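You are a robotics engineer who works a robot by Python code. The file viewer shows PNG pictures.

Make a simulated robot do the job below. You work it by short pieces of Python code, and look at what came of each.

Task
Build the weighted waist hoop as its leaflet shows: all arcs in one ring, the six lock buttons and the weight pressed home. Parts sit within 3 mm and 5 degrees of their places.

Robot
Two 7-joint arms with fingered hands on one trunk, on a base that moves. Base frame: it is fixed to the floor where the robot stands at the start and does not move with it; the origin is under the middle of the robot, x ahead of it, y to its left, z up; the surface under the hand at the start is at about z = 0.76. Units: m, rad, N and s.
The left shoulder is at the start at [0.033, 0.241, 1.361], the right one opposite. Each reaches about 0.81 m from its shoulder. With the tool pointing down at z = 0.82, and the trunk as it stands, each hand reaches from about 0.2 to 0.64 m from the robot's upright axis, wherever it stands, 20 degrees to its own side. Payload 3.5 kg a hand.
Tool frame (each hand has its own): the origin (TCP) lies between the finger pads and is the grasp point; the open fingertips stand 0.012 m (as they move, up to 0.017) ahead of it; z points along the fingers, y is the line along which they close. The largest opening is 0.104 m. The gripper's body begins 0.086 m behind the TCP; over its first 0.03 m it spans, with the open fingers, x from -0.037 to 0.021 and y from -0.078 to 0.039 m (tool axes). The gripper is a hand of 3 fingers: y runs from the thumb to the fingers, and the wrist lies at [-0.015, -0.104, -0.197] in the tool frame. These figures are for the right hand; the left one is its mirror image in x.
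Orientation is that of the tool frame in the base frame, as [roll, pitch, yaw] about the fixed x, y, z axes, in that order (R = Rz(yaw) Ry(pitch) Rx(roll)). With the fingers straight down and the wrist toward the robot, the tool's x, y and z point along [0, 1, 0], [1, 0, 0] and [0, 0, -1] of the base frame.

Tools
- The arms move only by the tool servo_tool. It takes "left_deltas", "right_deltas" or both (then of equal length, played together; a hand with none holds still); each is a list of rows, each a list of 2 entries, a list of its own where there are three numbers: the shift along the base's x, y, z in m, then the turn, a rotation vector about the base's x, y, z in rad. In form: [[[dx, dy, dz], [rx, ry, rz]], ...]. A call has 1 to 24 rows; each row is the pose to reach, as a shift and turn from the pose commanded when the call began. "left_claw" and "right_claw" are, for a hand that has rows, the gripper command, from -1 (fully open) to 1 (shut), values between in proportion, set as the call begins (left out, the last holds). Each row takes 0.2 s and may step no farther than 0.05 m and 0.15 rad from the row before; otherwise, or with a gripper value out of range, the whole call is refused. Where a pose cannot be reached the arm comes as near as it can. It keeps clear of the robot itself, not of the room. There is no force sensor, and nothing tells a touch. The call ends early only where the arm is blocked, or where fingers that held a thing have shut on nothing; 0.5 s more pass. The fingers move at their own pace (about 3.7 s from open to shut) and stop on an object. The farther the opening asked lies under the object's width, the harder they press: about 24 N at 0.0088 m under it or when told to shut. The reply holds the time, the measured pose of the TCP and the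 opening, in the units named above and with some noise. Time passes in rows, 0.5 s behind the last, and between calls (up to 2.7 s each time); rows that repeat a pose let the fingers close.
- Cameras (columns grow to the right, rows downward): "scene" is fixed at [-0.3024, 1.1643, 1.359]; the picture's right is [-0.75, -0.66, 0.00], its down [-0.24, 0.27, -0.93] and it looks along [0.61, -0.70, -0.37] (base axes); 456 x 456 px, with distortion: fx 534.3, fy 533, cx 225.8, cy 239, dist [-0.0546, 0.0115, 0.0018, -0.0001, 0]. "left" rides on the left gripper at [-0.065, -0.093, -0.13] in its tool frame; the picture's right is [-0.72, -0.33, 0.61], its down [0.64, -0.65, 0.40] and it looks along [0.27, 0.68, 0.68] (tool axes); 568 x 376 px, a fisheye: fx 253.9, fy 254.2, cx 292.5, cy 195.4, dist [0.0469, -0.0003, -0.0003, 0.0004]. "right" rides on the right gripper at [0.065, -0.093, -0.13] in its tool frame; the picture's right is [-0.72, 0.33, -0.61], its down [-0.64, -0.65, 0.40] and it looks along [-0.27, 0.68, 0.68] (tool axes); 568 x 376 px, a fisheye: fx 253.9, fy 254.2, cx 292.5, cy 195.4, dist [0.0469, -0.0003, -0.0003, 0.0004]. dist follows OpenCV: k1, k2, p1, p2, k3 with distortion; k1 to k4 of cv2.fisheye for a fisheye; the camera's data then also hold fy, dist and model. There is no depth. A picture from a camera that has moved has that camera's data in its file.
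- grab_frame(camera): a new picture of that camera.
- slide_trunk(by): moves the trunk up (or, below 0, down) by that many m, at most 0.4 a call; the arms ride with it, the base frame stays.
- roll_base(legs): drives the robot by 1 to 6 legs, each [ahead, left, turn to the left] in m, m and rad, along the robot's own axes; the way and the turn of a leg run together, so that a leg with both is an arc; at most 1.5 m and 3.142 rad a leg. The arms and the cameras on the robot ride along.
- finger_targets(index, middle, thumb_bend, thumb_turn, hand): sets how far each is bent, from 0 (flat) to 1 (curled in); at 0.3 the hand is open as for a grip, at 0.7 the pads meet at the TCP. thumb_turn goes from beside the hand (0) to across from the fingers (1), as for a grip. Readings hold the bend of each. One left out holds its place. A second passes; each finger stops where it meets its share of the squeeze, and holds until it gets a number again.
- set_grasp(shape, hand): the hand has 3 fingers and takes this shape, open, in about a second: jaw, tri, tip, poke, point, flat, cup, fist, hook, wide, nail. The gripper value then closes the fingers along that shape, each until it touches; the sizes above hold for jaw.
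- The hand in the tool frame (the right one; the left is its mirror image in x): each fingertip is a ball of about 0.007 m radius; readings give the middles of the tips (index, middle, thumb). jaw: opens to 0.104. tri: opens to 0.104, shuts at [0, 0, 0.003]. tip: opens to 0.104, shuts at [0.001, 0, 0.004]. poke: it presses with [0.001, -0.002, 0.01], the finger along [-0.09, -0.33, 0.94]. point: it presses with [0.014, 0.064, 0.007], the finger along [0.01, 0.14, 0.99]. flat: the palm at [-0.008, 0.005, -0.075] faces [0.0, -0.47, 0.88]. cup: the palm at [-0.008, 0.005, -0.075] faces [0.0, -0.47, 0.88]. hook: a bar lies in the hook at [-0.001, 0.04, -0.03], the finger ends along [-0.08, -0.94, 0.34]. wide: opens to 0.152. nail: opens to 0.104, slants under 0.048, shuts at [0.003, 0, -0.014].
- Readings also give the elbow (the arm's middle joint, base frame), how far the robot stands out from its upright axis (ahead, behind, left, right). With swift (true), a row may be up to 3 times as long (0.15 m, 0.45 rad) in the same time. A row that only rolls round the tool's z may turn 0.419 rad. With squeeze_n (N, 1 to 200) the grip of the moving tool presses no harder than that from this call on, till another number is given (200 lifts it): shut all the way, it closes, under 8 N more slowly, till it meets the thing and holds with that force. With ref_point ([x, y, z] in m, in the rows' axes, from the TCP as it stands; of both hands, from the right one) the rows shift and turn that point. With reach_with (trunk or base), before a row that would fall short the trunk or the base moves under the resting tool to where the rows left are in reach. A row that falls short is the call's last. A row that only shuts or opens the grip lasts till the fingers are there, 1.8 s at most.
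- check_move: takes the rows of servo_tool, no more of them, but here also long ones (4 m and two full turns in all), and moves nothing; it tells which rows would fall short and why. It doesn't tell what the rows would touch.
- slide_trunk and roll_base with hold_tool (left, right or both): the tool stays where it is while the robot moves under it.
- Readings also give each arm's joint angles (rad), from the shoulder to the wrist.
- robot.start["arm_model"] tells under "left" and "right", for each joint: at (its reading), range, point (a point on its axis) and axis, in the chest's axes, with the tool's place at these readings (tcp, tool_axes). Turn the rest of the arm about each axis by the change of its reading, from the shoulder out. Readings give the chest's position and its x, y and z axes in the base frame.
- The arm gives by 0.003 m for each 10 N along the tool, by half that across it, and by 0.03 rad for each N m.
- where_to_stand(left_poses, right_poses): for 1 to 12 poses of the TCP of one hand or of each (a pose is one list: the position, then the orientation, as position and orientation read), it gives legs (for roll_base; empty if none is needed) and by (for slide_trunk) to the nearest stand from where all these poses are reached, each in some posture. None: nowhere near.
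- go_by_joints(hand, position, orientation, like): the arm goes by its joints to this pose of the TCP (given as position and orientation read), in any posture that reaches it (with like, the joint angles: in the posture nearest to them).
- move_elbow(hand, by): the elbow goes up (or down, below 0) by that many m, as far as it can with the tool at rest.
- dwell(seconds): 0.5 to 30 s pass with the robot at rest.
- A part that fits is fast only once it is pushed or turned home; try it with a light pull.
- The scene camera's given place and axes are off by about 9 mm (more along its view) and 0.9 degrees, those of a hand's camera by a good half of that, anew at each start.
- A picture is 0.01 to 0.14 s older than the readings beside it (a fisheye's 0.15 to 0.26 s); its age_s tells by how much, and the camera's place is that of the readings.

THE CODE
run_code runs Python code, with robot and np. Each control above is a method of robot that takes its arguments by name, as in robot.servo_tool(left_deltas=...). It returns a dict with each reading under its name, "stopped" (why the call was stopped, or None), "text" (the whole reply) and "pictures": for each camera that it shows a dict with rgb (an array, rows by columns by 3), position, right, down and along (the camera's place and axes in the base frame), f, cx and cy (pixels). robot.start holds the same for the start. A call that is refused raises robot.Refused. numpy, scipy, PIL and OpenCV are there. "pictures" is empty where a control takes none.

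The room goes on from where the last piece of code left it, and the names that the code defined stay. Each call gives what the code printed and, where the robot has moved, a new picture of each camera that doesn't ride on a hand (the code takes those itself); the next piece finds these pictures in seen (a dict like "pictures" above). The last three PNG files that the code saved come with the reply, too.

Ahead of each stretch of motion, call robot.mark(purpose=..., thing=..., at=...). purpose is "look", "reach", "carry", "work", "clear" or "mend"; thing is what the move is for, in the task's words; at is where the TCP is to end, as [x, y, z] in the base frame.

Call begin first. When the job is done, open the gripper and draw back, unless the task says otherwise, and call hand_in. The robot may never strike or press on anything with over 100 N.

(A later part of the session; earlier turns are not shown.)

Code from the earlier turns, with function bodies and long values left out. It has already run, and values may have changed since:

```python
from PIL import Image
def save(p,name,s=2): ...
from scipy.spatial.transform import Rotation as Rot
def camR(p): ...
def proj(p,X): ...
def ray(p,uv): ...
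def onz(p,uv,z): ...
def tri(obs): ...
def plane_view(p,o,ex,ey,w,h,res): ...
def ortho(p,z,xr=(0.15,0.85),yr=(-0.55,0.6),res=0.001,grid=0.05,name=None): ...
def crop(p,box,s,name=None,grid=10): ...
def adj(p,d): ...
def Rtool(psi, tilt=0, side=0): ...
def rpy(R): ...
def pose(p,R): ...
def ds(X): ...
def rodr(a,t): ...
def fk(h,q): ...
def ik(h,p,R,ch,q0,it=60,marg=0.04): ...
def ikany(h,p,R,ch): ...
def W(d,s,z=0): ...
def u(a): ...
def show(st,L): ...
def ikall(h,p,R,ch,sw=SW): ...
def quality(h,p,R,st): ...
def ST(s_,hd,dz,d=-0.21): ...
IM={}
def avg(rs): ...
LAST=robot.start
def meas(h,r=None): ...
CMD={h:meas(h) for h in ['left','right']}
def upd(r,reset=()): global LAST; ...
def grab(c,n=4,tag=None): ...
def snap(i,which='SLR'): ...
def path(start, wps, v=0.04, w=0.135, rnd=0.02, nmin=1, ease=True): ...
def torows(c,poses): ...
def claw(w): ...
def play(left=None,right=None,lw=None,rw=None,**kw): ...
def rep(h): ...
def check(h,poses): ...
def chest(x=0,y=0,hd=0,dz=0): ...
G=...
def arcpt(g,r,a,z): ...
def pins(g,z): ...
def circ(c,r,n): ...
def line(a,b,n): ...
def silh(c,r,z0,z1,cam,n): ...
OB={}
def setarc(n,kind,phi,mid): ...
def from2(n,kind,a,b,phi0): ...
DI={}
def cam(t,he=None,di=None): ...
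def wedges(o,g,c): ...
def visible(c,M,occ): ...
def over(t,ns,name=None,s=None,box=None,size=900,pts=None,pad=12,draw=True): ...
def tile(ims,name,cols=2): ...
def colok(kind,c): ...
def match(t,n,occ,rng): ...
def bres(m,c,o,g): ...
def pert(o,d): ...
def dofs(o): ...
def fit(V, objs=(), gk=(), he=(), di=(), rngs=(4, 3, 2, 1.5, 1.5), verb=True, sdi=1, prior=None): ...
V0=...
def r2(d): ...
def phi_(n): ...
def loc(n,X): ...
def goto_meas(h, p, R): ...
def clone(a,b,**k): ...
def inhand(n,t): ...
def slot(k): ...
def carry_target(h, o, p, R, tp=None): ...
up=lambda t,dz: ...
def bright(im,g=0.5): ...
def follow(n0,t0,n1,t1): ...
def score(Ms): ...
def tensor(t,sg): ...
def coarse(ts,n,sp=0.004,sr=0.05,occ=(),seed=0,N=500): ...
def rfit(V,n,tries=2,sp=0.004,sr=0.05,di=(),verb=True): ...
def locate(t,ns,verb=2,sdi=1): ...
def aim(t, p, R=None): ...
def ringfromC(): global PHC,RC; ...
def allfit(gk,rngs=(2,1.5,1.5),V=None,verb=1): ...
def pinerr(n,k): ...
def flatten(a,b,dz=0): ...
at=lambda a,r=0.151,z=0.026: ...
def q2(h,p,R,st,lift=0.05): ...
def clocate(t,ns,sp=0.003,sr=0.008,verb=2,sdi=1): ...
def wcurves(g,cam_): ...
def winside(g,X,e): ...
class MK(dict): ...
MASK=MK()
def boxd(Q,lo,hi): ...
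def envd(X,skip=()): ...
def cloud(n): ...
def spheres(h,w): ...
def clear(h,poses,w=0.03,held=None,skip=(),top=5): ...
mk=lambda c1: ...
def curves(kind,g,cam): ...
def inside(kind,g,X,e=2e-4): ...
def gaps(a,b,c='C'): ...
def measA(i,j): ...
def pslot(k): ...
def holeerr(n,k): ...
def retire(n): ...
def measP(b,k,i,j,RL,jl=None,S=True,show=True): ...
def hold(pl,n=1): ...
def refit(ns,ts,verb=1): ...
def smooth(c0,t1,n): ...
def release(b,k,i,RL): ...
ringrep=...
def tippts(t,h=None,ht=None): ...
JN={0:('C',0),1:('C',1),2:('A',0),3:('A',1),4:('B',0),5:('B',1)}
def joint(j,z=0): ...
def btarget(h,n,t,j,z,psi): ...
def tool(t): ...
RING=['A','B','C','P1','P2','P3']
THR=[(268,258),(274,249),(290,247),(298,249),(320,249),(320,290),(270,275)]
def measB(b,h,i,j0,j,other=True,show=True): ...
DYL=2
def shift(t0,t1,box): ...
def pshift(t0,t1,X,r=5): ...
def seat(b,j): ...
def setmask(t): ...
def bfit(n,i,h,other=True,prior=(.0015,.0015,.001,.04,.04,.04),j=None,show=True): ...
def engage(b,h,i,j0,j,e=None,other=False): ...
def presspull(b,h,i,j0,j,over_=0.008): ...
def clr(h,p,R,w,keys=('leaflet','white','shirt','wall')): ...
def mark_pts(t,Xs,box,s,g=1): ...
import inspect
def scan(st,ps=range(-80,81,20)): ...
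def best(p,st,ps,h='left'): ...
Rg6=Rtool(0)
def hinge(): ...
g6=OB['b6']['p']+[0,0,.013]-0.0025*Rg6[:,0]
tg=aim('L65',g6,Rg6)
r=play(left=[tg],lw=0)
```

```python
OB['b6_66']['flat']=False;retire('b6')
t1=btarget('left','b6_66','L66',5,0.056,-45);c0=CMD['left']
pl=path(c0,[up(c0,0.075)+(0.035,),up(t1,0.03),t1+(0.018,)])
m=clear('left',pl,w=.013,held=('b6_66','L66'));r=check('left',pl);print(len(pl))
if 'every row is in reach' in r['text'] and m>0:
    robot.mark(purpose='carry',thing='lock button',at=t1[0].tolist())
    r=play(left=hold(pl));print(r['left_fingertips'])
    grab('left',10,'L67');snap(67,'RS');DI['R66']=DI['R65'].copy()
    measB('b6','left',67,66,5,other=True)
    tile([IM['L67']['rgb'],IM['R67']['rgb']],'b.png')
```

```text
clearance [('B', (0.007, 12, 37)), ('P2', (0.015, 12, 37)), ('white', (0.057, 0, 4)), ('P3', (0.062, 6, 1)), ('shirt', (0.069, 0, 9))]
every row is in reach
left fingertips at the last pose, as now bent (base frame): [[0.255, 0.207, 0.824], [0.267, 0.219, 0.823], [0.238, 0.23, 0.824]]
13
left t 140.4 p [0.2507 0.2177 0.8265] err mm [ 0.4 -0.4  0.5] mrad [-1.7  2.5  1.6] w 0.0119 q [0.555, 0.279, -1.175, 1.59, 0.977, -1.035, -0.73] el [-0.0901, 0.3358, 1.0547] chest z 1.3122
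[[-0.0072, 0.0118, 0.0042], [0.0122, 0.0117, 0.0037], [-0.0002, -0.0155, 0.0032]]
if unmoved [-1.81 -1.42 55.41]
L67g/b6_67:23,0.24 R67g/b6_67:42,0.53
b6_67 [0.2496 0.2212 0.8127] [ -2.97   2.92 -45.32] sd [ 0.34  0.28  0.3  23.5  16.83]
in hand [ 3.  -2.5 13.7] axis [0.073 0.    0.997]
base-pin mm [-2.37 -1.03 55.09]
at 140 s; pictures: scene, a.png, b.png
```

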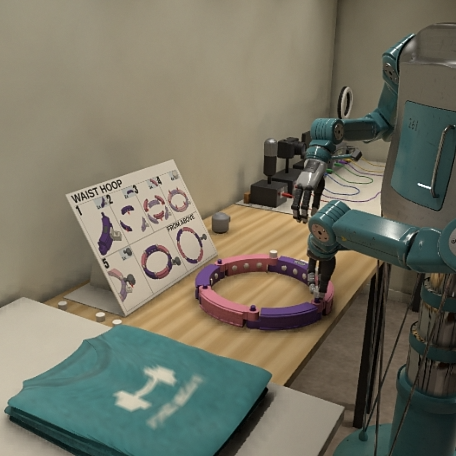

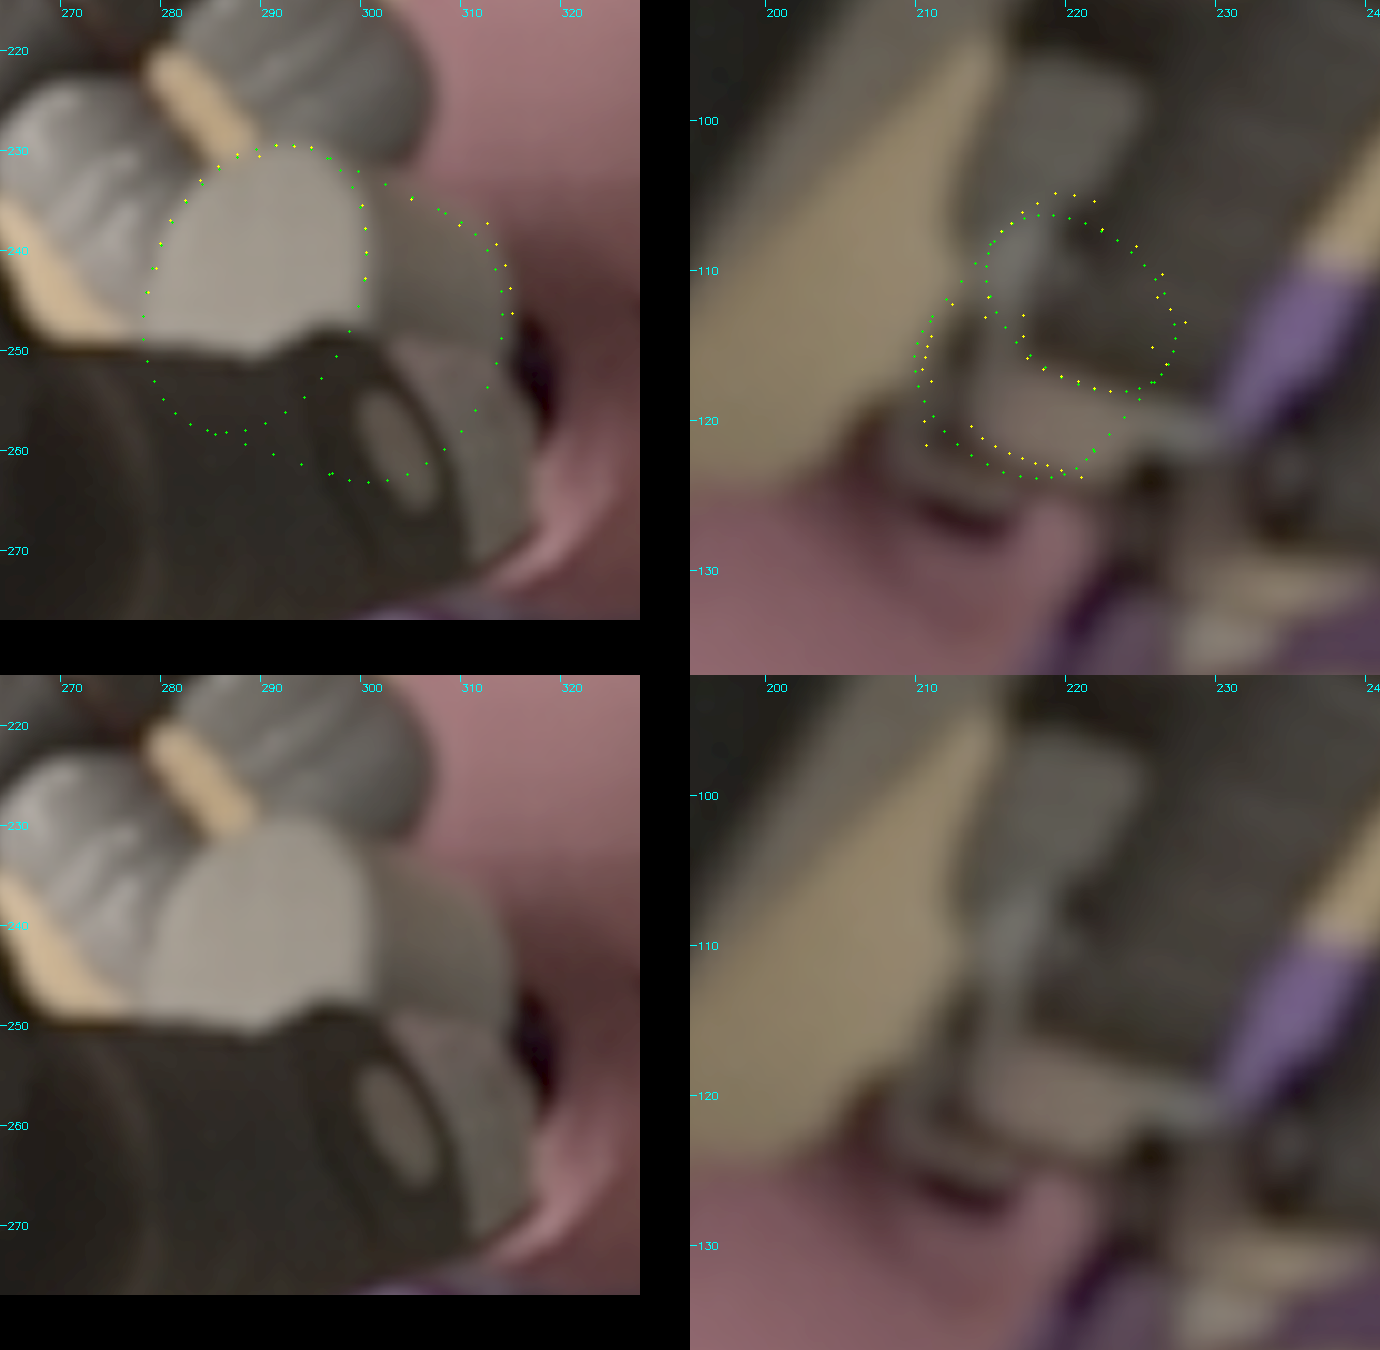

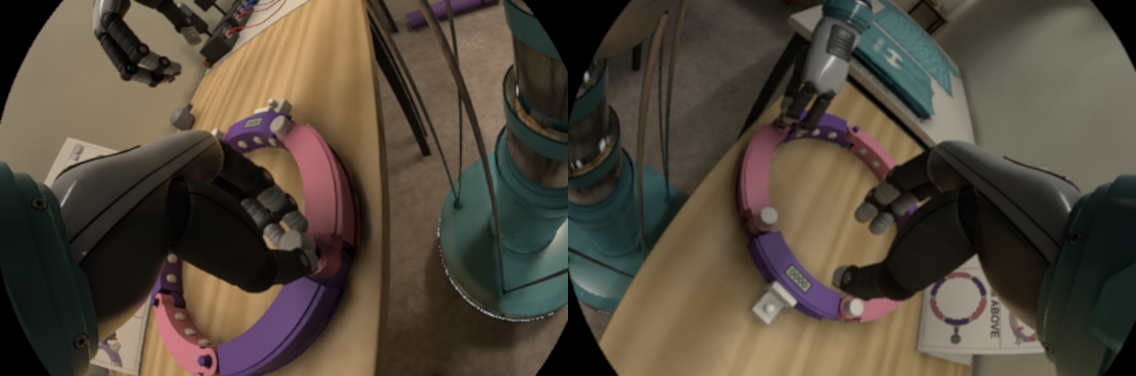

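```python
measB('b6','left',67,66,5,other=False);print(DI['L67']*1e3,tool('L67')[0]-meas('left')[0])
print((loc('P2',pins(G,0.04))-joint(5,0.04))*1e3)
Image.fromarray(bright(over('L67',RING,box=[160,90,380,376]),.6)).save('b.png')
```

```text
if unmoved [-1.81 -1.41 55.41]
L67g/b6_67:25,0.33
b6_67 [0.2492 0.2211 0.813 ] [ -3.78   1.85 -45.34] sd [ 0.74  0.32  0.79 26.59 19.08]
in hand [ 2.6 -2.7 13.4] axis [0.07  0.023 0.997]
base-pin mm [-2.79 -1.21 55.44]
[ 0.4738 -1.0768 -0.2947  0.0621  1.2954  2.7181] [-0.0015 -0.0003 -0.0001]
[[  -0.8578    0.2363    0.    ]
 [  78.038  -128.166     0.    ]]
at 140 s; pictures: a.png, b.png
```

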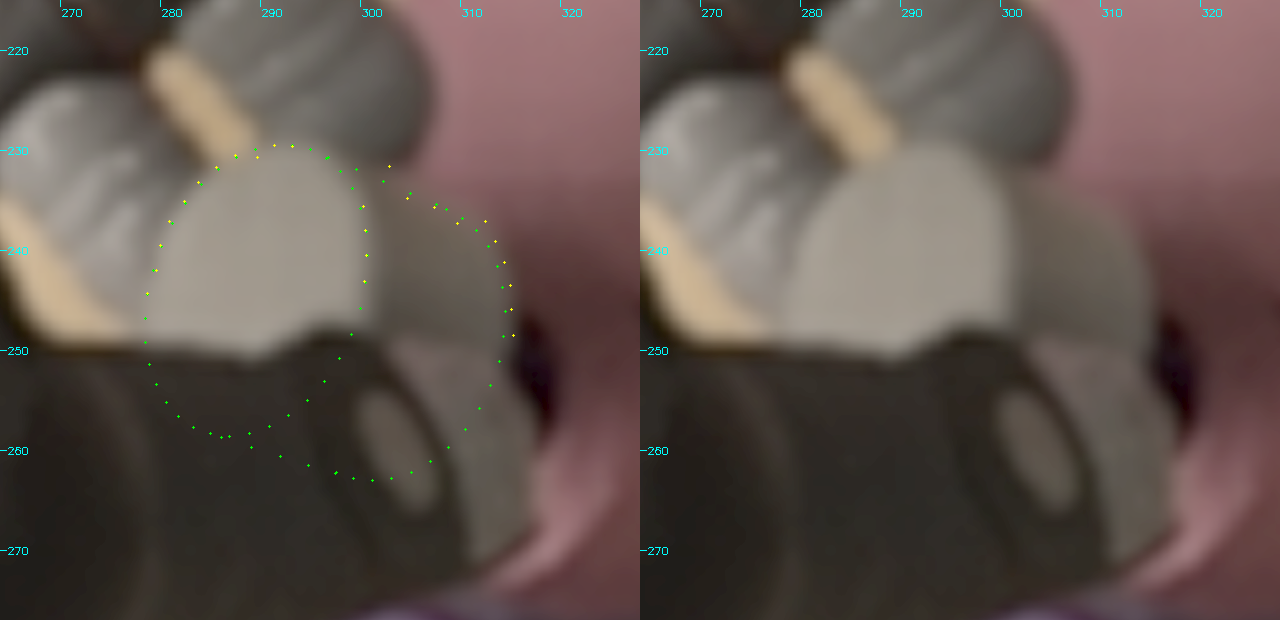

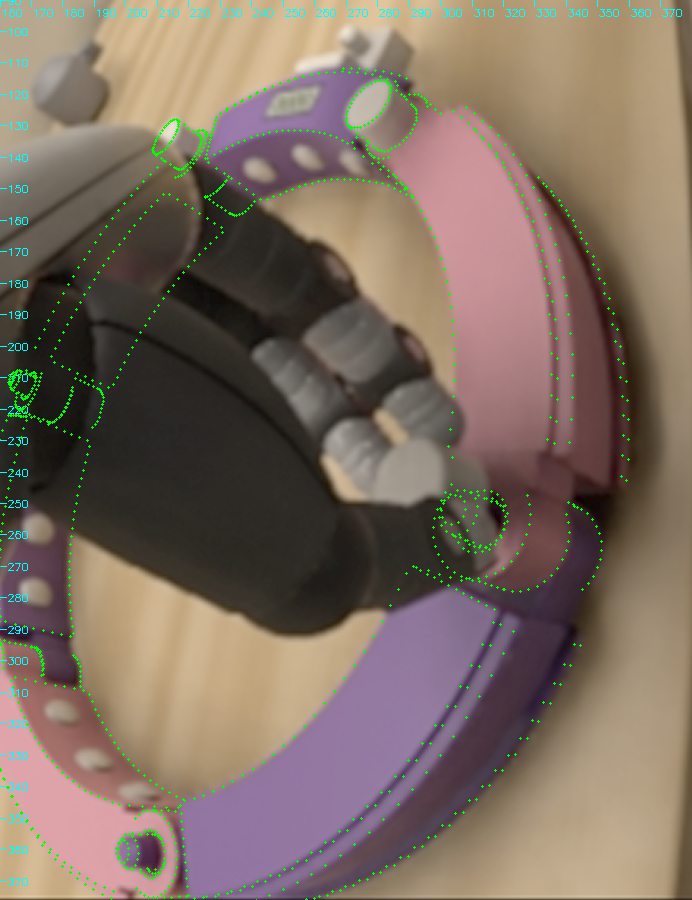

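```python
engage('b6','left',68,67,5,e=[-0.0022,-0.0012,0.0553]);snap(68,'RS')
```

```text
left t 141.9 p [0.2526 0.2201 0.8174] err mm [0.1 0.8 2.7] mrad [-3.2  1.   1.6] w 0.0123 q [0.553, 0.267, -1.178, 1.548, 0.986, -1.014, -0.757] el [-0.0863, 0.3319, 1.0526] chest z 1.3122
[[-0.0056, 0.0107, 0.0036], [0.0128, 0.0109, 0.0037], [-0.0011, -0.0149, 0.0027]]
if unmoved [ 0.11  0.32 46.65]
L68g/b6_68:24,0.10
b6_68 [0.2522 0.2221 0.8043] [ -6.93   2.16 -45.32] sd [ 0.71  0.33  0.76 28.64 17.69]
in hand [ 2.3 -2.2 13.3] axis [0.112 0.058 0.992]
base-pin mm [ 0.22 -0.21 46.68]
at 142 s; pictures: scene, a.png
```

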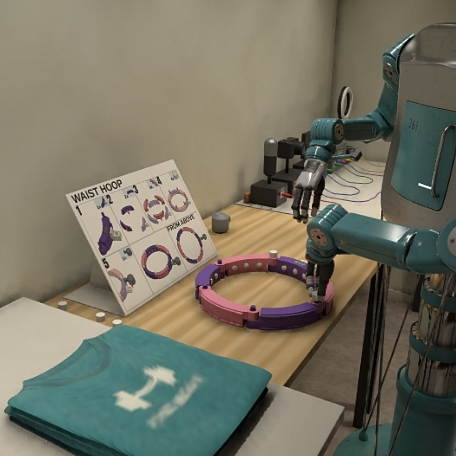

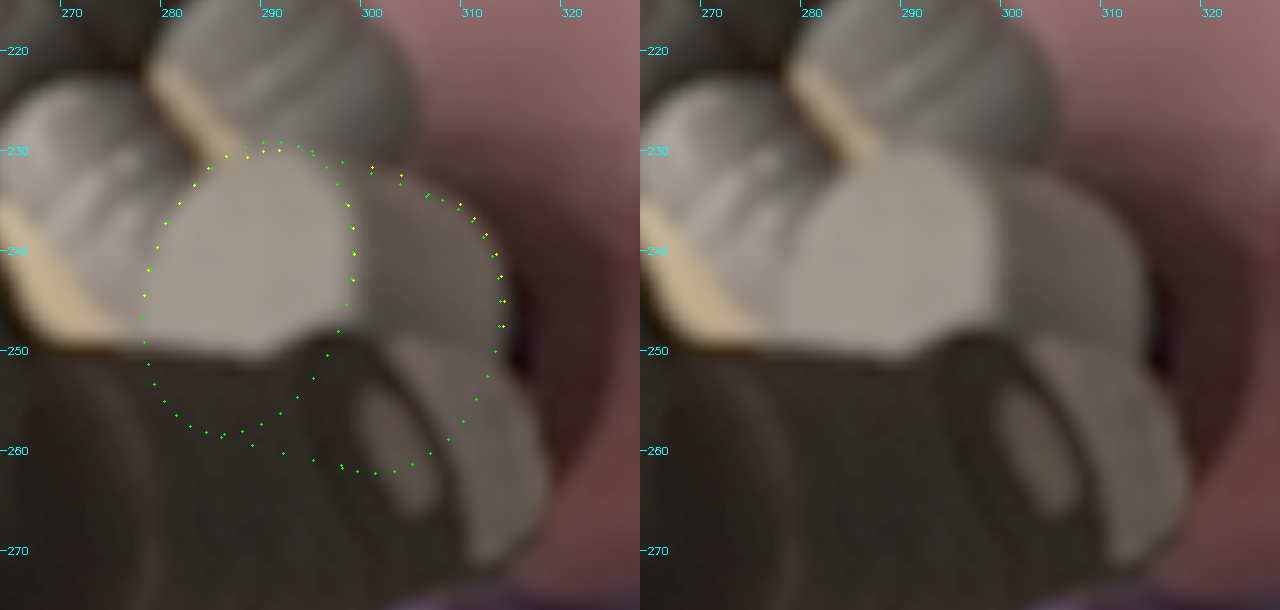

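```python
def press(b,h,i,j0,j,over_=0.008,k=0.7):
    a=h[0].upper();o=OB['%s_%d'%(b,j0)];z=o['p'][2]-G['zT'];c0=CMD[h];ez=np.clip(meas(h)[0][2]-c0[0][2]-0.001,0,0.003)
    D=Rot.from_rotvec(k*np.cross(o['R'][:,2],[0,0,1])).as_matrix()
    c1=carry_target(h,o,o['p'],D@o['R'],tp=tool(a+str(j0))[0]);tn=up(c1,0.0402-z+ez)
    robot.mark(purpose='work',thing='lock button',at=tn[0].tolist())
    tp=up(tn,-over_);r=play(**{h:hold([(c1[0]+(tp[0]-c1[0])*f,c1[1]) for f in(.1,.4,.75,1)])});print(r[h+'_fingertips'])
    grab(h,8,a+str(i));snap(i,'S'+('R' if a=='L' else 'L'));measB(b,h,i,j0,j,other=False,show=True)
    return tn
def pull(b,h,i,j,tn):
    a=h[0].upper();o='R' if a=='L' else 'L'
    r=play(**{h:hold([up(tn,d) for d in(-0.003,0.001,0.0035)])});print(r[h+'_fingertips']);grab(h,8,a+str(i+1));snap(i+1,'S'+o)
    t0,t1=a+str(i),a+str(i+1);n=JN[j][0];X=loc(n,arcpt(G,0,np.sign(JN[j][1]-.5)*0.40,0.04));c=cam(t0)
    print('arc end shift in hand cam',pshift(t0,t1,X,9),'if loose',np.round(proj(c,X-[0,0,.0035])-proj(c,X),2))
    tile([bright(crop(IM[t],[255,205,360,295],7),.6) for t in(t0,t1)],'b.png')
tn=press('b6','left',69,68,5)
if OB['b6_69']['p'][2]-G['zT']<0.0418: pull('b6','left',69,5,tn)
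```

```text
left t 143.4 p [0.2534 0.2191 0.8111] err mm [1.9 0.3 9.4] mrad [ -5.7 -12.4   2.4] w 0.0132 q [0.508, 0.3, -1.185, 1.585, 0.922, -0.915, -0.787] el [-0.0989, 0.3291, 1.0487] chest z 1.3118
[[-0.0056, 0.0116, 0.0023], [0.012, 0.0107, 0.0032], [-0.0011, -0.0149, 0.0027]]
if unmoved [ 1.19 -1.35 38.82]
L69g/b6_69:23,0.10
b6_69 [0.2532 0.2216 0.7964] [ -1.78  -0.71 -45.1 ] sd [ 0.82  0.27  0.74 25.28 20.9 ]
in hand [ 2.9 -2.6 13.4] axis [0.013 0.031 0.999]
base-pin mm [ 1.29 -0.65 38.82]
left t 144.6 p [0.2511 0.2186 0.814 ] err mm [-0.4 -0.2  0.8] mrad [-0.8 -3.2 -0.8] w 0.0123 q [0.51, 0.305, -1.183, 1.606, 0.911, -0.932, -0.77] el [-0.1028, 0.3319, 1.0509] chest z 1.3106
[[-0.006, 0.0117, 0.0022], [0.0108, 0.0119, 0.005], [-0.0011, -0.0149, 0.0027]]
arc end shift in hand cam [ 0.24 -1.31] if loose [3.4  0.78]
at 145 s; pictures: scene, a.png, b.png
```

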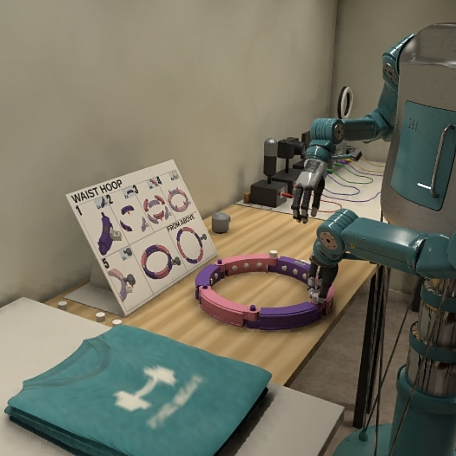

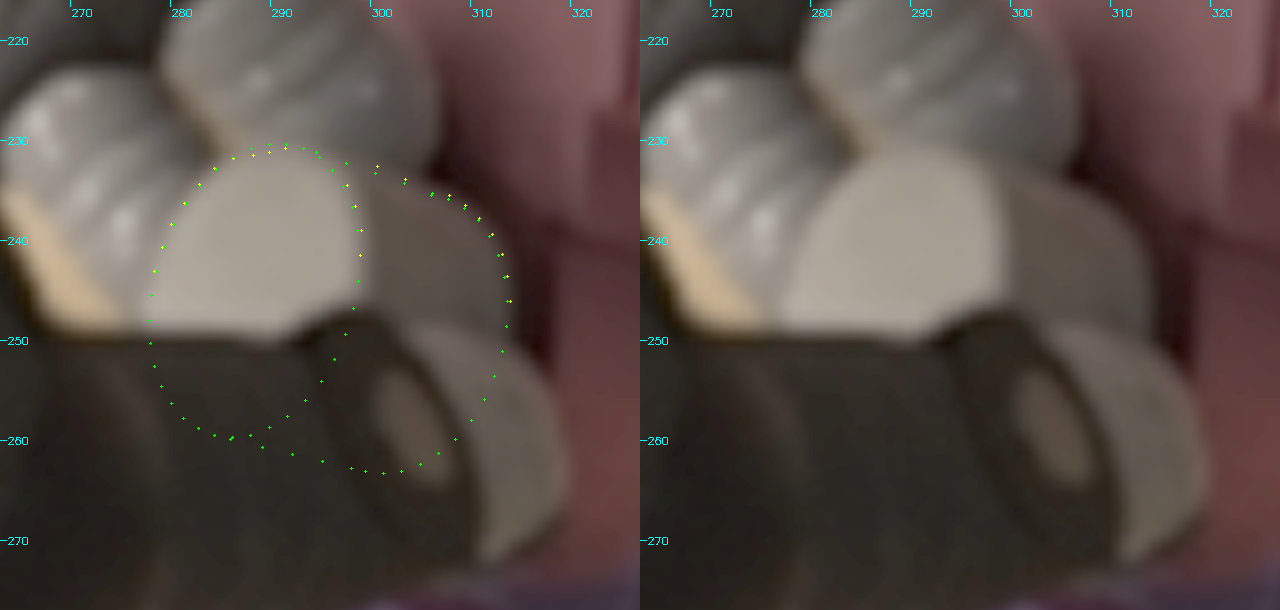

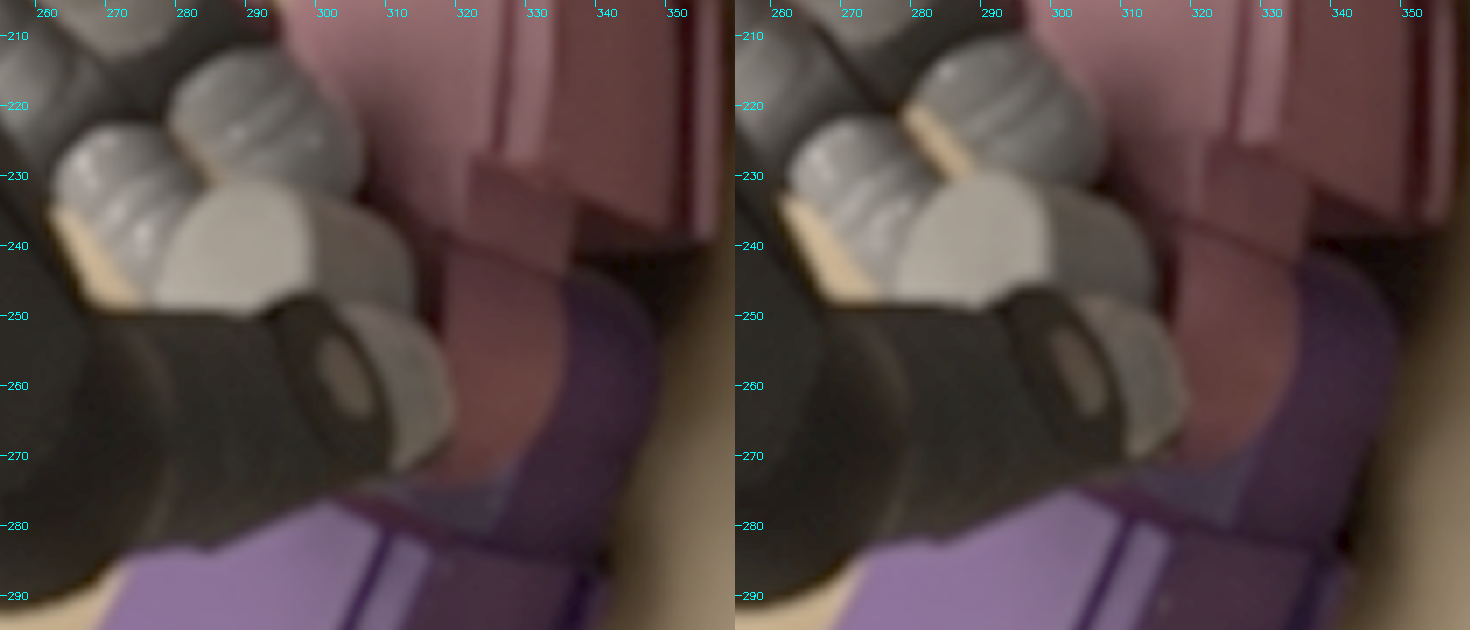

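```python
def liftcheck(i,j,cams='SR'):
    n=JN[j][0]
    for a in cams:
        t0,t1=a+str(i),a+str(i+1);c=cam(t0)
        for z in (0.04,0.0):
            X=loc(n,arcpt(G,0,np.sign(JN[j][1]-.5)*0.36,z))
            print(a,z,'shift',pshift(t0,t1,X,6),'if lifted 3mm',np.round(proj(c,X+[0,0,.003])-proj(c,X),2))
liftcheck(69,5)
tile([crop(IM[t],[270,280,340,335],9) for t in('S69','S70')]+[crop(IM[t],[190,100,260,155],9) for t in('R69','R70')],'a.png')
```

```text
S 0.04 shift [ 0.41 -0.59] if lifted 3mm [ 0.09 -1.2 ]
S 0.0 shift [-0.85  0.23] if lifted 3mm [ 0.09 -1.17]
R 0.04 shift [-0.78 -2.26] if lifted 3mm [ 0.86 -1.19]
R 0.0 shift [-0.29 -1.77] if lifted 3mm [ 0.74 -1.05]
at 145 s; pictures: a.png
```

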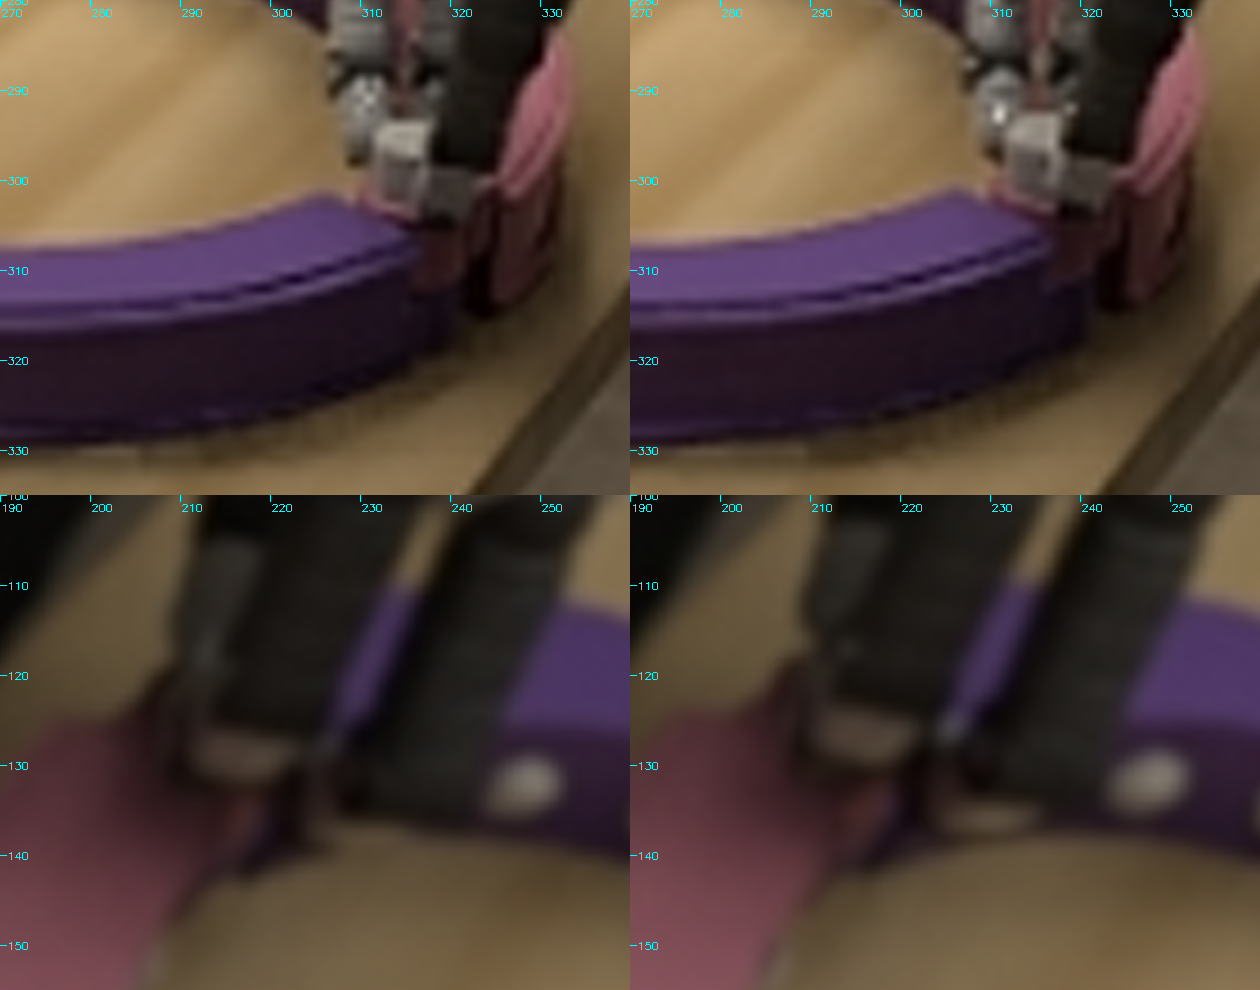

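```python
DI['R70']=DI['R67'].copy();locate('R70',['C','P3','b1','b2','P1'],verb=1,sdi=2);print((DI['R70']-DI['R67'])*1e3)
setmask('L70');clocate('L70',['A','C','P3','b1','b2','W'],verb=2,sdi=2)
follow('b6_69','L69','b6_70','L70');bfit('b6_70',70,'left',False,j=5,show=False)
clone('B','B_70',flat=False);clone('P2','P2_70',flat=False)
MASK['R70']=[[(205,60),(260,60),(245,142),(205,142)]];MASK['S70']=[[(303,250),(335,250),(326,306),(303,301)]]
fit({t:['B_70','P2_70'] for t in('S70','R70','L70')},['B_70','P2_70'],rngs=(3,2,1.5))
for n in('B','P2'):print(n,np.round((loc(n+'_70',pins(G,0.04))-loc(n,pins(G,0.04)))*1e3,1))
for t in ('L67','L68','L69','L70'):print(t,IM[t]['st']['left_position'],tool(t)[0])
```

```text
R70/C:62,0.19 R70/P3:51,0.13 R70/b1:21,0.32 R70/b2:40,0.17 R70/P1:24,0.22
[ 2.9746  1.4683  1.0971  3.1829 -7.8248  9.364 ]
L70/C:55,0.17 L70/P3:46,0.09 L70/b1:47,0.57 L70/b2:48,0.32 L70/W:72,0.26
 L70 [ 1.54  2.55  0.32  4.02  2.09 -0.24] sd [0.33 0.46 0.29 1.2  1.11 0.81]
L70g/b6_70:26,0.11
b6_70 [0.2524 0.2234 0.7996] [ -2.88  -0.7  -45.31] sd [ 0.78  0.28  0.72 23.75 17.23]
in hand [ 2.1 -2.1 13.3] axis [0.027 0.044 0.999]
base-pin mm [ 0.48  1.13 42.02]
S70/B_70:70,0.22 S70/P2_70:15,0.42 R70/B_70:57,0.21 R70/P2_70:58,0.13 L70/B_70:104,0.14 L70/P2_70:80,0.15
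B_70 [0.2765 0.2972 0.7586] [  0.75  -0.16 146.69] sd [0.27 0.19 0.2  3.51 3.82 2.61]
P2_70 [0.2736 0.1486 0.7583] [  -0.53   -0.35 -149.23] sd [0.29 0.29 0.22 4.46 5.23 2.95]
B [[ 0.9  1.  -0. ]
 [ 0.5  1.3  1.9]]
P2 [[ 1.7  1.   1.3]
 [-0.1 -0.1 -0.1]]
L67 [0.2507, 0.2177, 0.8265] [0.2492 0.2174 0.8264]
L68 [0.2526, 0.2201, 0.8174] [0.2521 0.2189 0.8176]
L69 [0.2534, 0.2191, 0.8111] [0.2519 0.2172 0.8096]
L70 [0.2511, 0.2186, 0.814] [0.2514 0.2199 0.8127]
at 145 s; pictures: none, as the robot has not moved
```

```python
robot.mark(purpose='clear',thing='lock button',at=[0.33,0.37,0.90])
r=play(left=[up(tn,0.001)]);r=play(left=[up(tn,0.001)],lw=0.038);seat('b6',5)
def leg_to(x,y,hd):
    x0,y0,h0=LAST['robot x, y, heading'];th=np.radians(hd)-h0;ch=np.array([x-x0,y-y0]);a=-(h0+th/2)
    v=np.array([[np.cos(a),-np.sin(a)],[np.sin(a),np.cos(a)]])@ch/np.sinc(th/2/np.pi);return [float(v[0]),float(v[1]),float(th)]
def along_leg(leg,f):
    x0,y0,h0=LAST['robot x, y, heading'];th=leg[2]*f;a=h0+th/2
    ch=np.array([[np.cos(a),-np.sin(a)],[np.sin(a),np.cos(a)]])@np.array(leg[:2])*f*np.sinc(th/2/np.pi);return x0+ch[0],y0+ch[1],np.degrees(h0+th)
st1=ST(.22,-20,-0.05);leg=leg_to(*st1[:3]);print(leg)
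for f in np.linspace(0,1,7):
    s_=along_leg(leg,f);print(np.round(s_,3),ds([s_[0],s_[1],0]),[round(quality('left',p,Rtool(a),s_+(-0.05,))[0],2) for p,a in [((.33,.37,.88),-10),((.36,.38,.88),0),((.38,.36,.88),-20),((.38,.40,.88),0),((.36,.33,.87),-30)]])
p=OB['b5']['p']+[0,0,.013]
for hd in (-25,-20,-15,-10):
    print(hd,[round(q2('left',p,Rtool(a,0,10),ST(.22,hd,dz)),2) for a in(-40,-30) for dz in(-.17,-.21)],[np.round(best(joint(4,.053),ST(.22,hd,dz),range(-80,81,20)),2) for dz in (0,-.05)],[round(q2('left',OB[b]['p']+[0,0,.013],Rtool(20),ST(.22,hd,-.05)),2) for b in('b3','b4')])
```

```text
left t 145.2 p [0.2517 0.2201 0.8122] err mm [0.2 1.3 1.5] mrad [-0.8 -3.2 -0.8] w 0.0129 q [0.508, 0.305, -1.185, 1.6, 0.915, -0.927, -0.775] el [-0.1028, 0.3319, 1.0509] chest z 1.3107
left t 146.6 p [0.2519 0.2199 0.8122] err mm [0.4 1.1 1.5] mrad [-0.8 -3.2 -0.8] w 0.0375 q [0.508, 0.305, -1.185, 1.6, 0.913, -0.927, -0.775] el [-0.1028, 0.3319, 1.0509] chest z 1.3107
[0.023635805718856696, 0.2398659426721703, -1.276065850398866]
[ 0.034  0.002 53.113] [-0.213 -0.005  0.   ] [np.float64(0.73), np.float64(0.63), np.float64(0.51), np.float64(0.56), np.float64(0.54)]
[ 0.007  0.032 40.928] [-0.233  0.03   0.   ] [np.float64(0.92), np.float64(0.83), np.float64(0.74), np.float64(0.78), np.float64(0.75)]
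[-0.012  0.067 28.742] [-0.245  0.068  0.   ] [np.float64(0.74), np.float64(0.83), np.float64(0.95), np.float64(0.94), np.float64(0.94)]
[-0.024  0.105 16.557] [-0.249  0.108  0.   ] [np.float64(0.55), np.float64(0.64), np.float64(0.77), np.float64(0.73), np.float64(0.75)]
[-0.028  0.145  4.371] [-0.244  0.148  0.   ] [np.float64(0.38), np.float64(0.46), np.float64(0.57), np.float64(0.53), np.float64(0.56)]
[-0.022  0.185 -7.814] [-0.231  0.186  0.   ] [np.float64(0.23), np.float64(0.3), np.float64(0.38), np.float64(0.35), np.float64(0.39)]
[ -0.009   0.223 -20.   ] [-0.21  0.22  0.  ] [np.float64(0.11), np.float64(0.16), np.float64(0.22), np.float64(0.2), np.float64(0.24)]
-25 [np.float64(0.5), np.float64(0.71), np.float64(0.64), np.float64(0.82)] [array([  0.55, -80.  ]), array([  0.35, -80.  ])] [np.float64(0.89), np.float64(0.93)]
-20 [np.float64(0.37), np.float64(0.62), np.float64(0.54), np.float64(0.74)] [array([  0.59, -80.  ]), array([  0.4, -80. ])] [np.float64(0.95), np.float64(0.85)]
-15 [np.float64(0.09), np.float64(0.49), np.float64(0.38), np.float64(0.63)] [array([  0.64, -80.  ]), array([  0.45, -80.  ])] [np.float64(1.02), np.float64(0.75)]
-10 [np.float64(-0.06), np.float64(0.28), np.float64(-0.0), np.float64(0.48)] [array([  0.71, -80.  ]), array([  0.51, -80.  ])] [np.float64(0.96), np.float64(0.62)]
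at 147 s; pictures: scene
```

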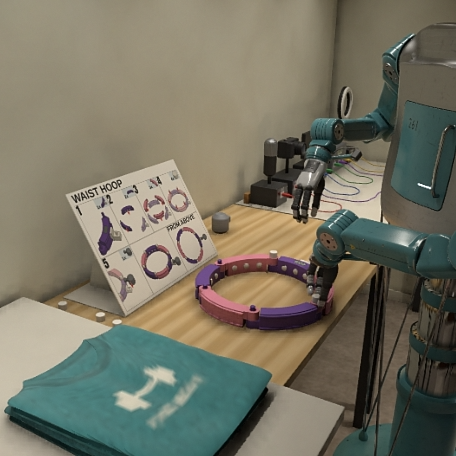

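```python
c0=CMD['left'];t1=(np.array([0.22,0.36,0.91]),Rtool(5))
pl=path(c0,[up(c0,0.04)+(0.025,),t1]);m=clear('left',pl[1:],w=.038);r=check('left',pl)
if 'every row is in reach' in r['text'] and m>0.005:
    robot.mark(purpose='clear',thing='lock button',at=t1[0].tolist())
    r=play(left=pl);snap(71,'SR')
    st1=ST(.22,-18,-0.05);leg=leg_to(*st1[:3]);print(leg)
    robot.mark(purpose='reach',thing='lock button',at=(OB['b3']['p']+[0,0,.013]).tolist())
    r=upd(robot.roll_base(legs=[leg]),['left','right']);print(r['text'][:1500])
    snap(72,'SLR');tile([IM[t]['rgb'] for t in('L72','R72','R71')],'a.png')
```

```text
clearance [('b6', (0.017, 0, 2)), ('B', (0.025, 0, 2)), ('P2', (0.028, 0, 0)), ('b2', (0.098, 0, 3)), ('P3', (0.102, 4, 1))]
every row is in reach
left fingertips at the last pose, as now bent (base frame): [[0.245, 0.357, 0.908], [0.245, 0.374, 0.908], [0.193, 0.358, 0.908]]
left t 149.1 p [0.2196 0.3618 0.9127] err mm [-0.4  1.8  2.7] mrad [ 3.3 -3.3  6.9] w 0.0375 q [0.421, 0.483, -0.801, 1.97, 0.559, -1.189, 0.087] el [-0.1623, 0.3474, 1.0587] chest z 1.3107
[0.027713997563654322, 0.23851800125788464, -1.2411592653589794]
t: 152.6
left_position: [0.389, 0.168, 0.9115]
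left_orientation: [3.137, -0.001, 0.422]
left_width: 0.0375
left_shape: jaw
left_bend: [0.56, 0.55, 0.55, 1.0]
left_fingertips: [[-0.0059, 0.0252, 0.0032], [0.0114, 0.0272, 0.0034], [0.0, -0.0273, 0.0034]]
left_joint angles: [0.421, 0.482, -0.803, 1.97, 0.557, -1.189, 0.086]
left_elbow: [0.2521, 0.5225, 1.0594]
right_position: [0.1607, -0.0901, 0.9315]
right_orientation: [-3.14, 0.002, 1.991]
right_width: 0.04
right_shape: jaw
right_bend: [0.55, 0.54, 0.54, 1.0]
right_fingertips: [[0.0061, 0.027, 0.0037], [-0.0116, 0.0281, 0.0035], [-0.0001, -0.0274, 0.0032]]
right_joint angles: [-0.569, 0.841, 0.073, 2.449, 0.813, -1.005, -0.187]
right_elbow: [-0.2012, -0.2036, 1.1318]
trunk travel left (down, up): [-0.406, 0.348]
robot x, y, heading: [-0.0082, 0.2244, -0.315]
stands out: [0.454, 0.24, 0.435, 0.544]
chest position: [0.0105, 0.2194, 1.3119]
chest axes: [[0.9501, -0.3065, -0.0583], [0.307, 0.9517, -0.0003], [0.0556, -0.0177, 0.9983]]
at 153 s; pictures: scene, a.png
```

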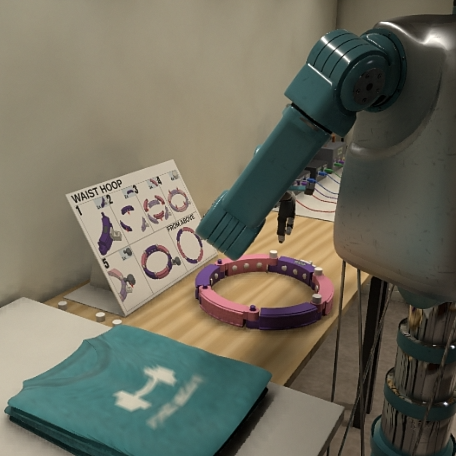

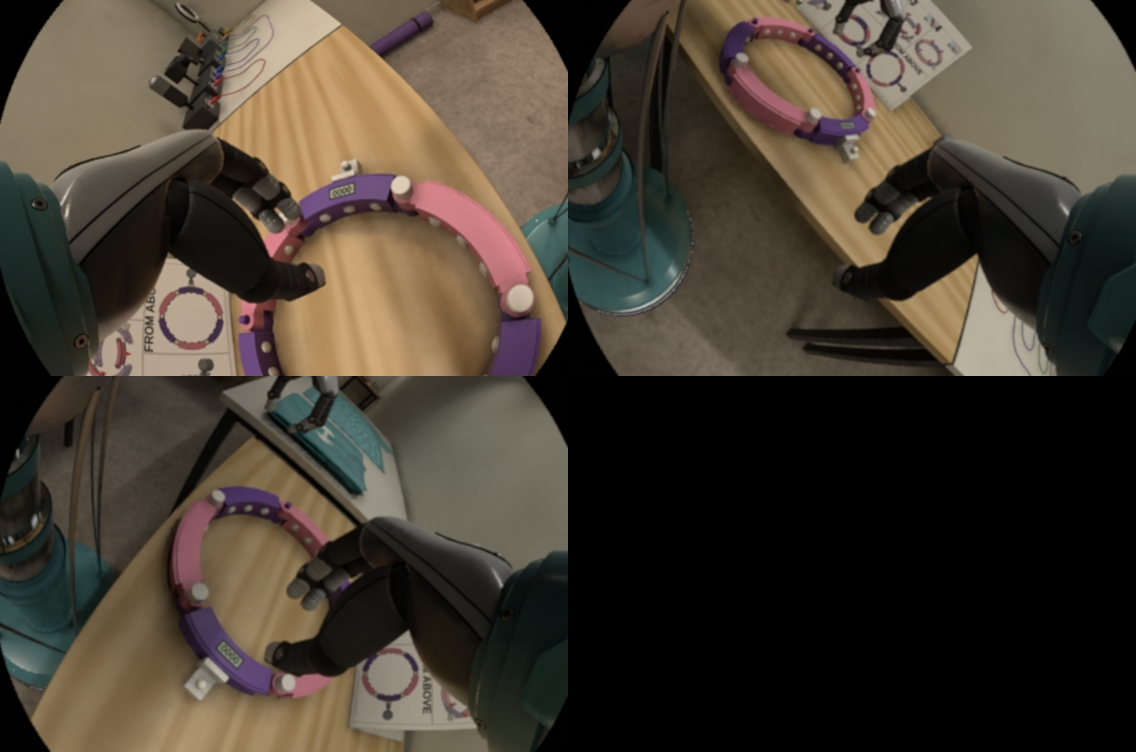

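```python
DI['R71']=DI['R70'].copy();locate('R71',['C','P3','b1','b2','P1'],verb=1,sdi=2)
clocate('L72',RING,verb=2,sdi=3);clocate('R72',RING,verb=2,sdi=3)
ARCS=['A','B','C','P1','P2','P3']
V0['S72']=list(RING);V0['L72']=['A','B','C','P1','P2','b2','b6'];V0['R72']=list(RING);V0['R71']=['B','C','P1','P2','P3','b1','b2','b6']
refit(RING,['S72','L72','R72','R71']);hinge()
print(tool('L72')[0]-meas('left')[0],tool('R72')[0]-meas('right')[0])
p=OB['b3']['p']
for dz in (.013,.033,.053,.09):print(dz,' '.join('%d:%.3f%s'%((a,)+(lambda x:(x[0],x[1][:2]))(clr('left',p+[0,0,dz]-0.0025*Rtool(a)[:,0],Rtool(a),0.038))) for a in range(-40,41,10)))
for a in (-30,-20,-10,0,10,20):print(a,end=' ');clear('left',[(p+[0,0,.013]-0.0025*Rtool(a)[:,0],Rtool(a))],w=.038,skip=('b3',),top=3)
```

```text
R71/C:62,0.21 R71/P3:55,0.10 R71/b1:19,0.24 R71/b2:41,0.19 R71/P1:25,0.22
L72/A:46,0.37 L72/B:32,0.42 L72/C:91,0.50 L72/P1:74,0.29 L72/P2:115,0.45 L72/b1:20,0.65 L72/b2:46,0.89 L72/b6:21,0.09
 L72 [ 1.94 -2.36  1.71 -3.73 -5.05  1.39] sd [0.5  0.39 0.22 1.22 1.68 0.96]
R72/A:109,0.12 R72/B:52,0.29 R72/C:56,0.45 R72/P1:68,0.16 R72/P2:58,0.19 R72/P3:103,0.17 R72/b1:47,0.53 R72/b2:46,0.48 R72/b6:45,0.22
 R72 [-0.68  0.34 -3.09 -0.94  2.82 -1.81] sd [0.78 0.49 0.71 1.22 1.33 1.11]
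S72/b2:46,0.24 L72/B:32,0.23 R72/B:50,0.37
A [0.5384 0.2847 0.7576] [ 0.    0.   28.76]
B [0.2764 0.2972 0.7576] [  0.     0.   146.83]
C [0.403  0.0662 0.7576] [  0.     0.   -95.36]
P1 [0.5356 0.1338 0.7576] [  0.     0.   -30.51]
P2 [0.2732 0.1482 0.7576] [   0.      0.   -149.31]
P3 [0.4104 0.3652 0.7576] [ 0.    0.   87.03]
b1 [0.4798 0.079  0.7978] [0. 0. 0.]
b2 [0.3299 0.0933 0.7978] [0. 0. 0.]
b6 [0.2522 0.2229 0.7978] [0. 0. 0.]
hinge angles [np.float64(4.9), np.float64(-0.7), np.float64(-1.7), np.float64(-0.2), np.float64(3.9), np.float64(-6.1)]
centre [0.4063 0.2158] radii [144.4 155.1 150.8 147.6 151.5 154.3]
[ 0.0003 -0.0031  0.0005] [-0.0023 -0.0012  0.0014]
0.013 -40:0.005le -30:0.003le -20:0.004le -10:0.006le 0:0.010le 10:0.017le 20:0.024le 30:0.026wh 40:0.020wh
0.033 -40:0.011le -30:0.012le -20:0.010le -10:0.012le 0:0.015le 10:0.020le 20:0.027le 30:0.030wh 40:0.025wh
0.053 -40:0.018le -30:0.020le -20:0.019le -10:0.019le 0:0.021le 10:0.025le 20:0.031le 30:0.036le 40:0.033wh
0.09 -40:0.035le -30:0.034le -20:0.036le -10:0.035le 0:0.035le 10:0.037le 20:0.041le 30:0.045le 40:0.049le
-30 clearance [('leaflet', (0.003, 0, 3)), ('b4', (0.011, 0, 1)), ('white', (0.025, 0, 10))]
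-20 clearance [('leaflet', (0.004, 0, 3)), ('b4', (0.008, 0, 1)), ('white', (0.03, 0, 10))]
-10 clearance [('leaflet', (0.006, 0, 5)), ('b4', (0.008, 0, 1)), ('white', (0.036, 0, 10))]
0 clearance [('b4', (0.009, 0, 1)), ('leaflet', (0.01, 0, 5)), ('white', (0.041, 0, 10))]
10 clearance [('b4', (0.009, 0, 0)), ('leaflet', (0.017, 0, 5)), ('white', (0.039, 0, 4))]
20 clearance [('b4', (0.008, 0, 0)), ('leaflet', (0.024, 0, 5)), ('white', (0.032, 0, 4))]
at 153 s; pictures: none, as the robot has not moved
```

```python
Rg=Rtool(15);g3=OB['b3']['p']+[0,0,.013]-0.003*Rg[:,0]
pl=path(CMD['left'],[(g3+[-.03,-.04,.09],Rg,0.045),(g3+[0,0,.04],Rg,0.03)])
m=clear('left',pl,w=.036);r=check('left',pl);print(len(pl))
if 'every row is in reach' in r['text'] and m>0.015:
    r=play(left=hold(pl));snap(73,'L')
    clocate('L73',['b3','b4','b5','A'],verb=2,sdi=2)
    Image.fromarray(IM['L73']['rgb']).resize((1136,752),Image.LANCZOS).save('a.png');over('L73',['b3','b4','b5'],'b.png')
```

```text
clearance [('leaflet', (0.028, 14, 3)), ('b4', (0.03, 14, 0)), ('b3', (0.03, 14, 2)), ('white', (0.043, 14, 1)), ('A', (0.063, 6, 0))]
every row is in reach
left fingertips at the last pose, as now bent (base frame): [[0.572, 0.55, 0.808], [0.569, 0.567, 0.807], [0.52, 0.543, 0.808]]
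15
left t 155.9 p [0.548  0.5508 0.8105] err mm [ 1.3  0.1 -0.1] mrad [-0.4  1.5  0.4] w 0.0375 q [0.028, 0.698, -0.127, 1.504, 0.236, -0.915, 0.82] el [0.1826, 0.617, 1.0747] chest z 1.3114
L73/b3:34,0.08 L73/b4:46,0.16 L73/b5:48,0.15
 L73 [ 0.06 -1.02 -3.89  3.75  1.21  1.87] sd [1.11 0.95 0.71 3.64 4.45 4.75]
at 156 s; pictures: scene, a.png, b.png
```

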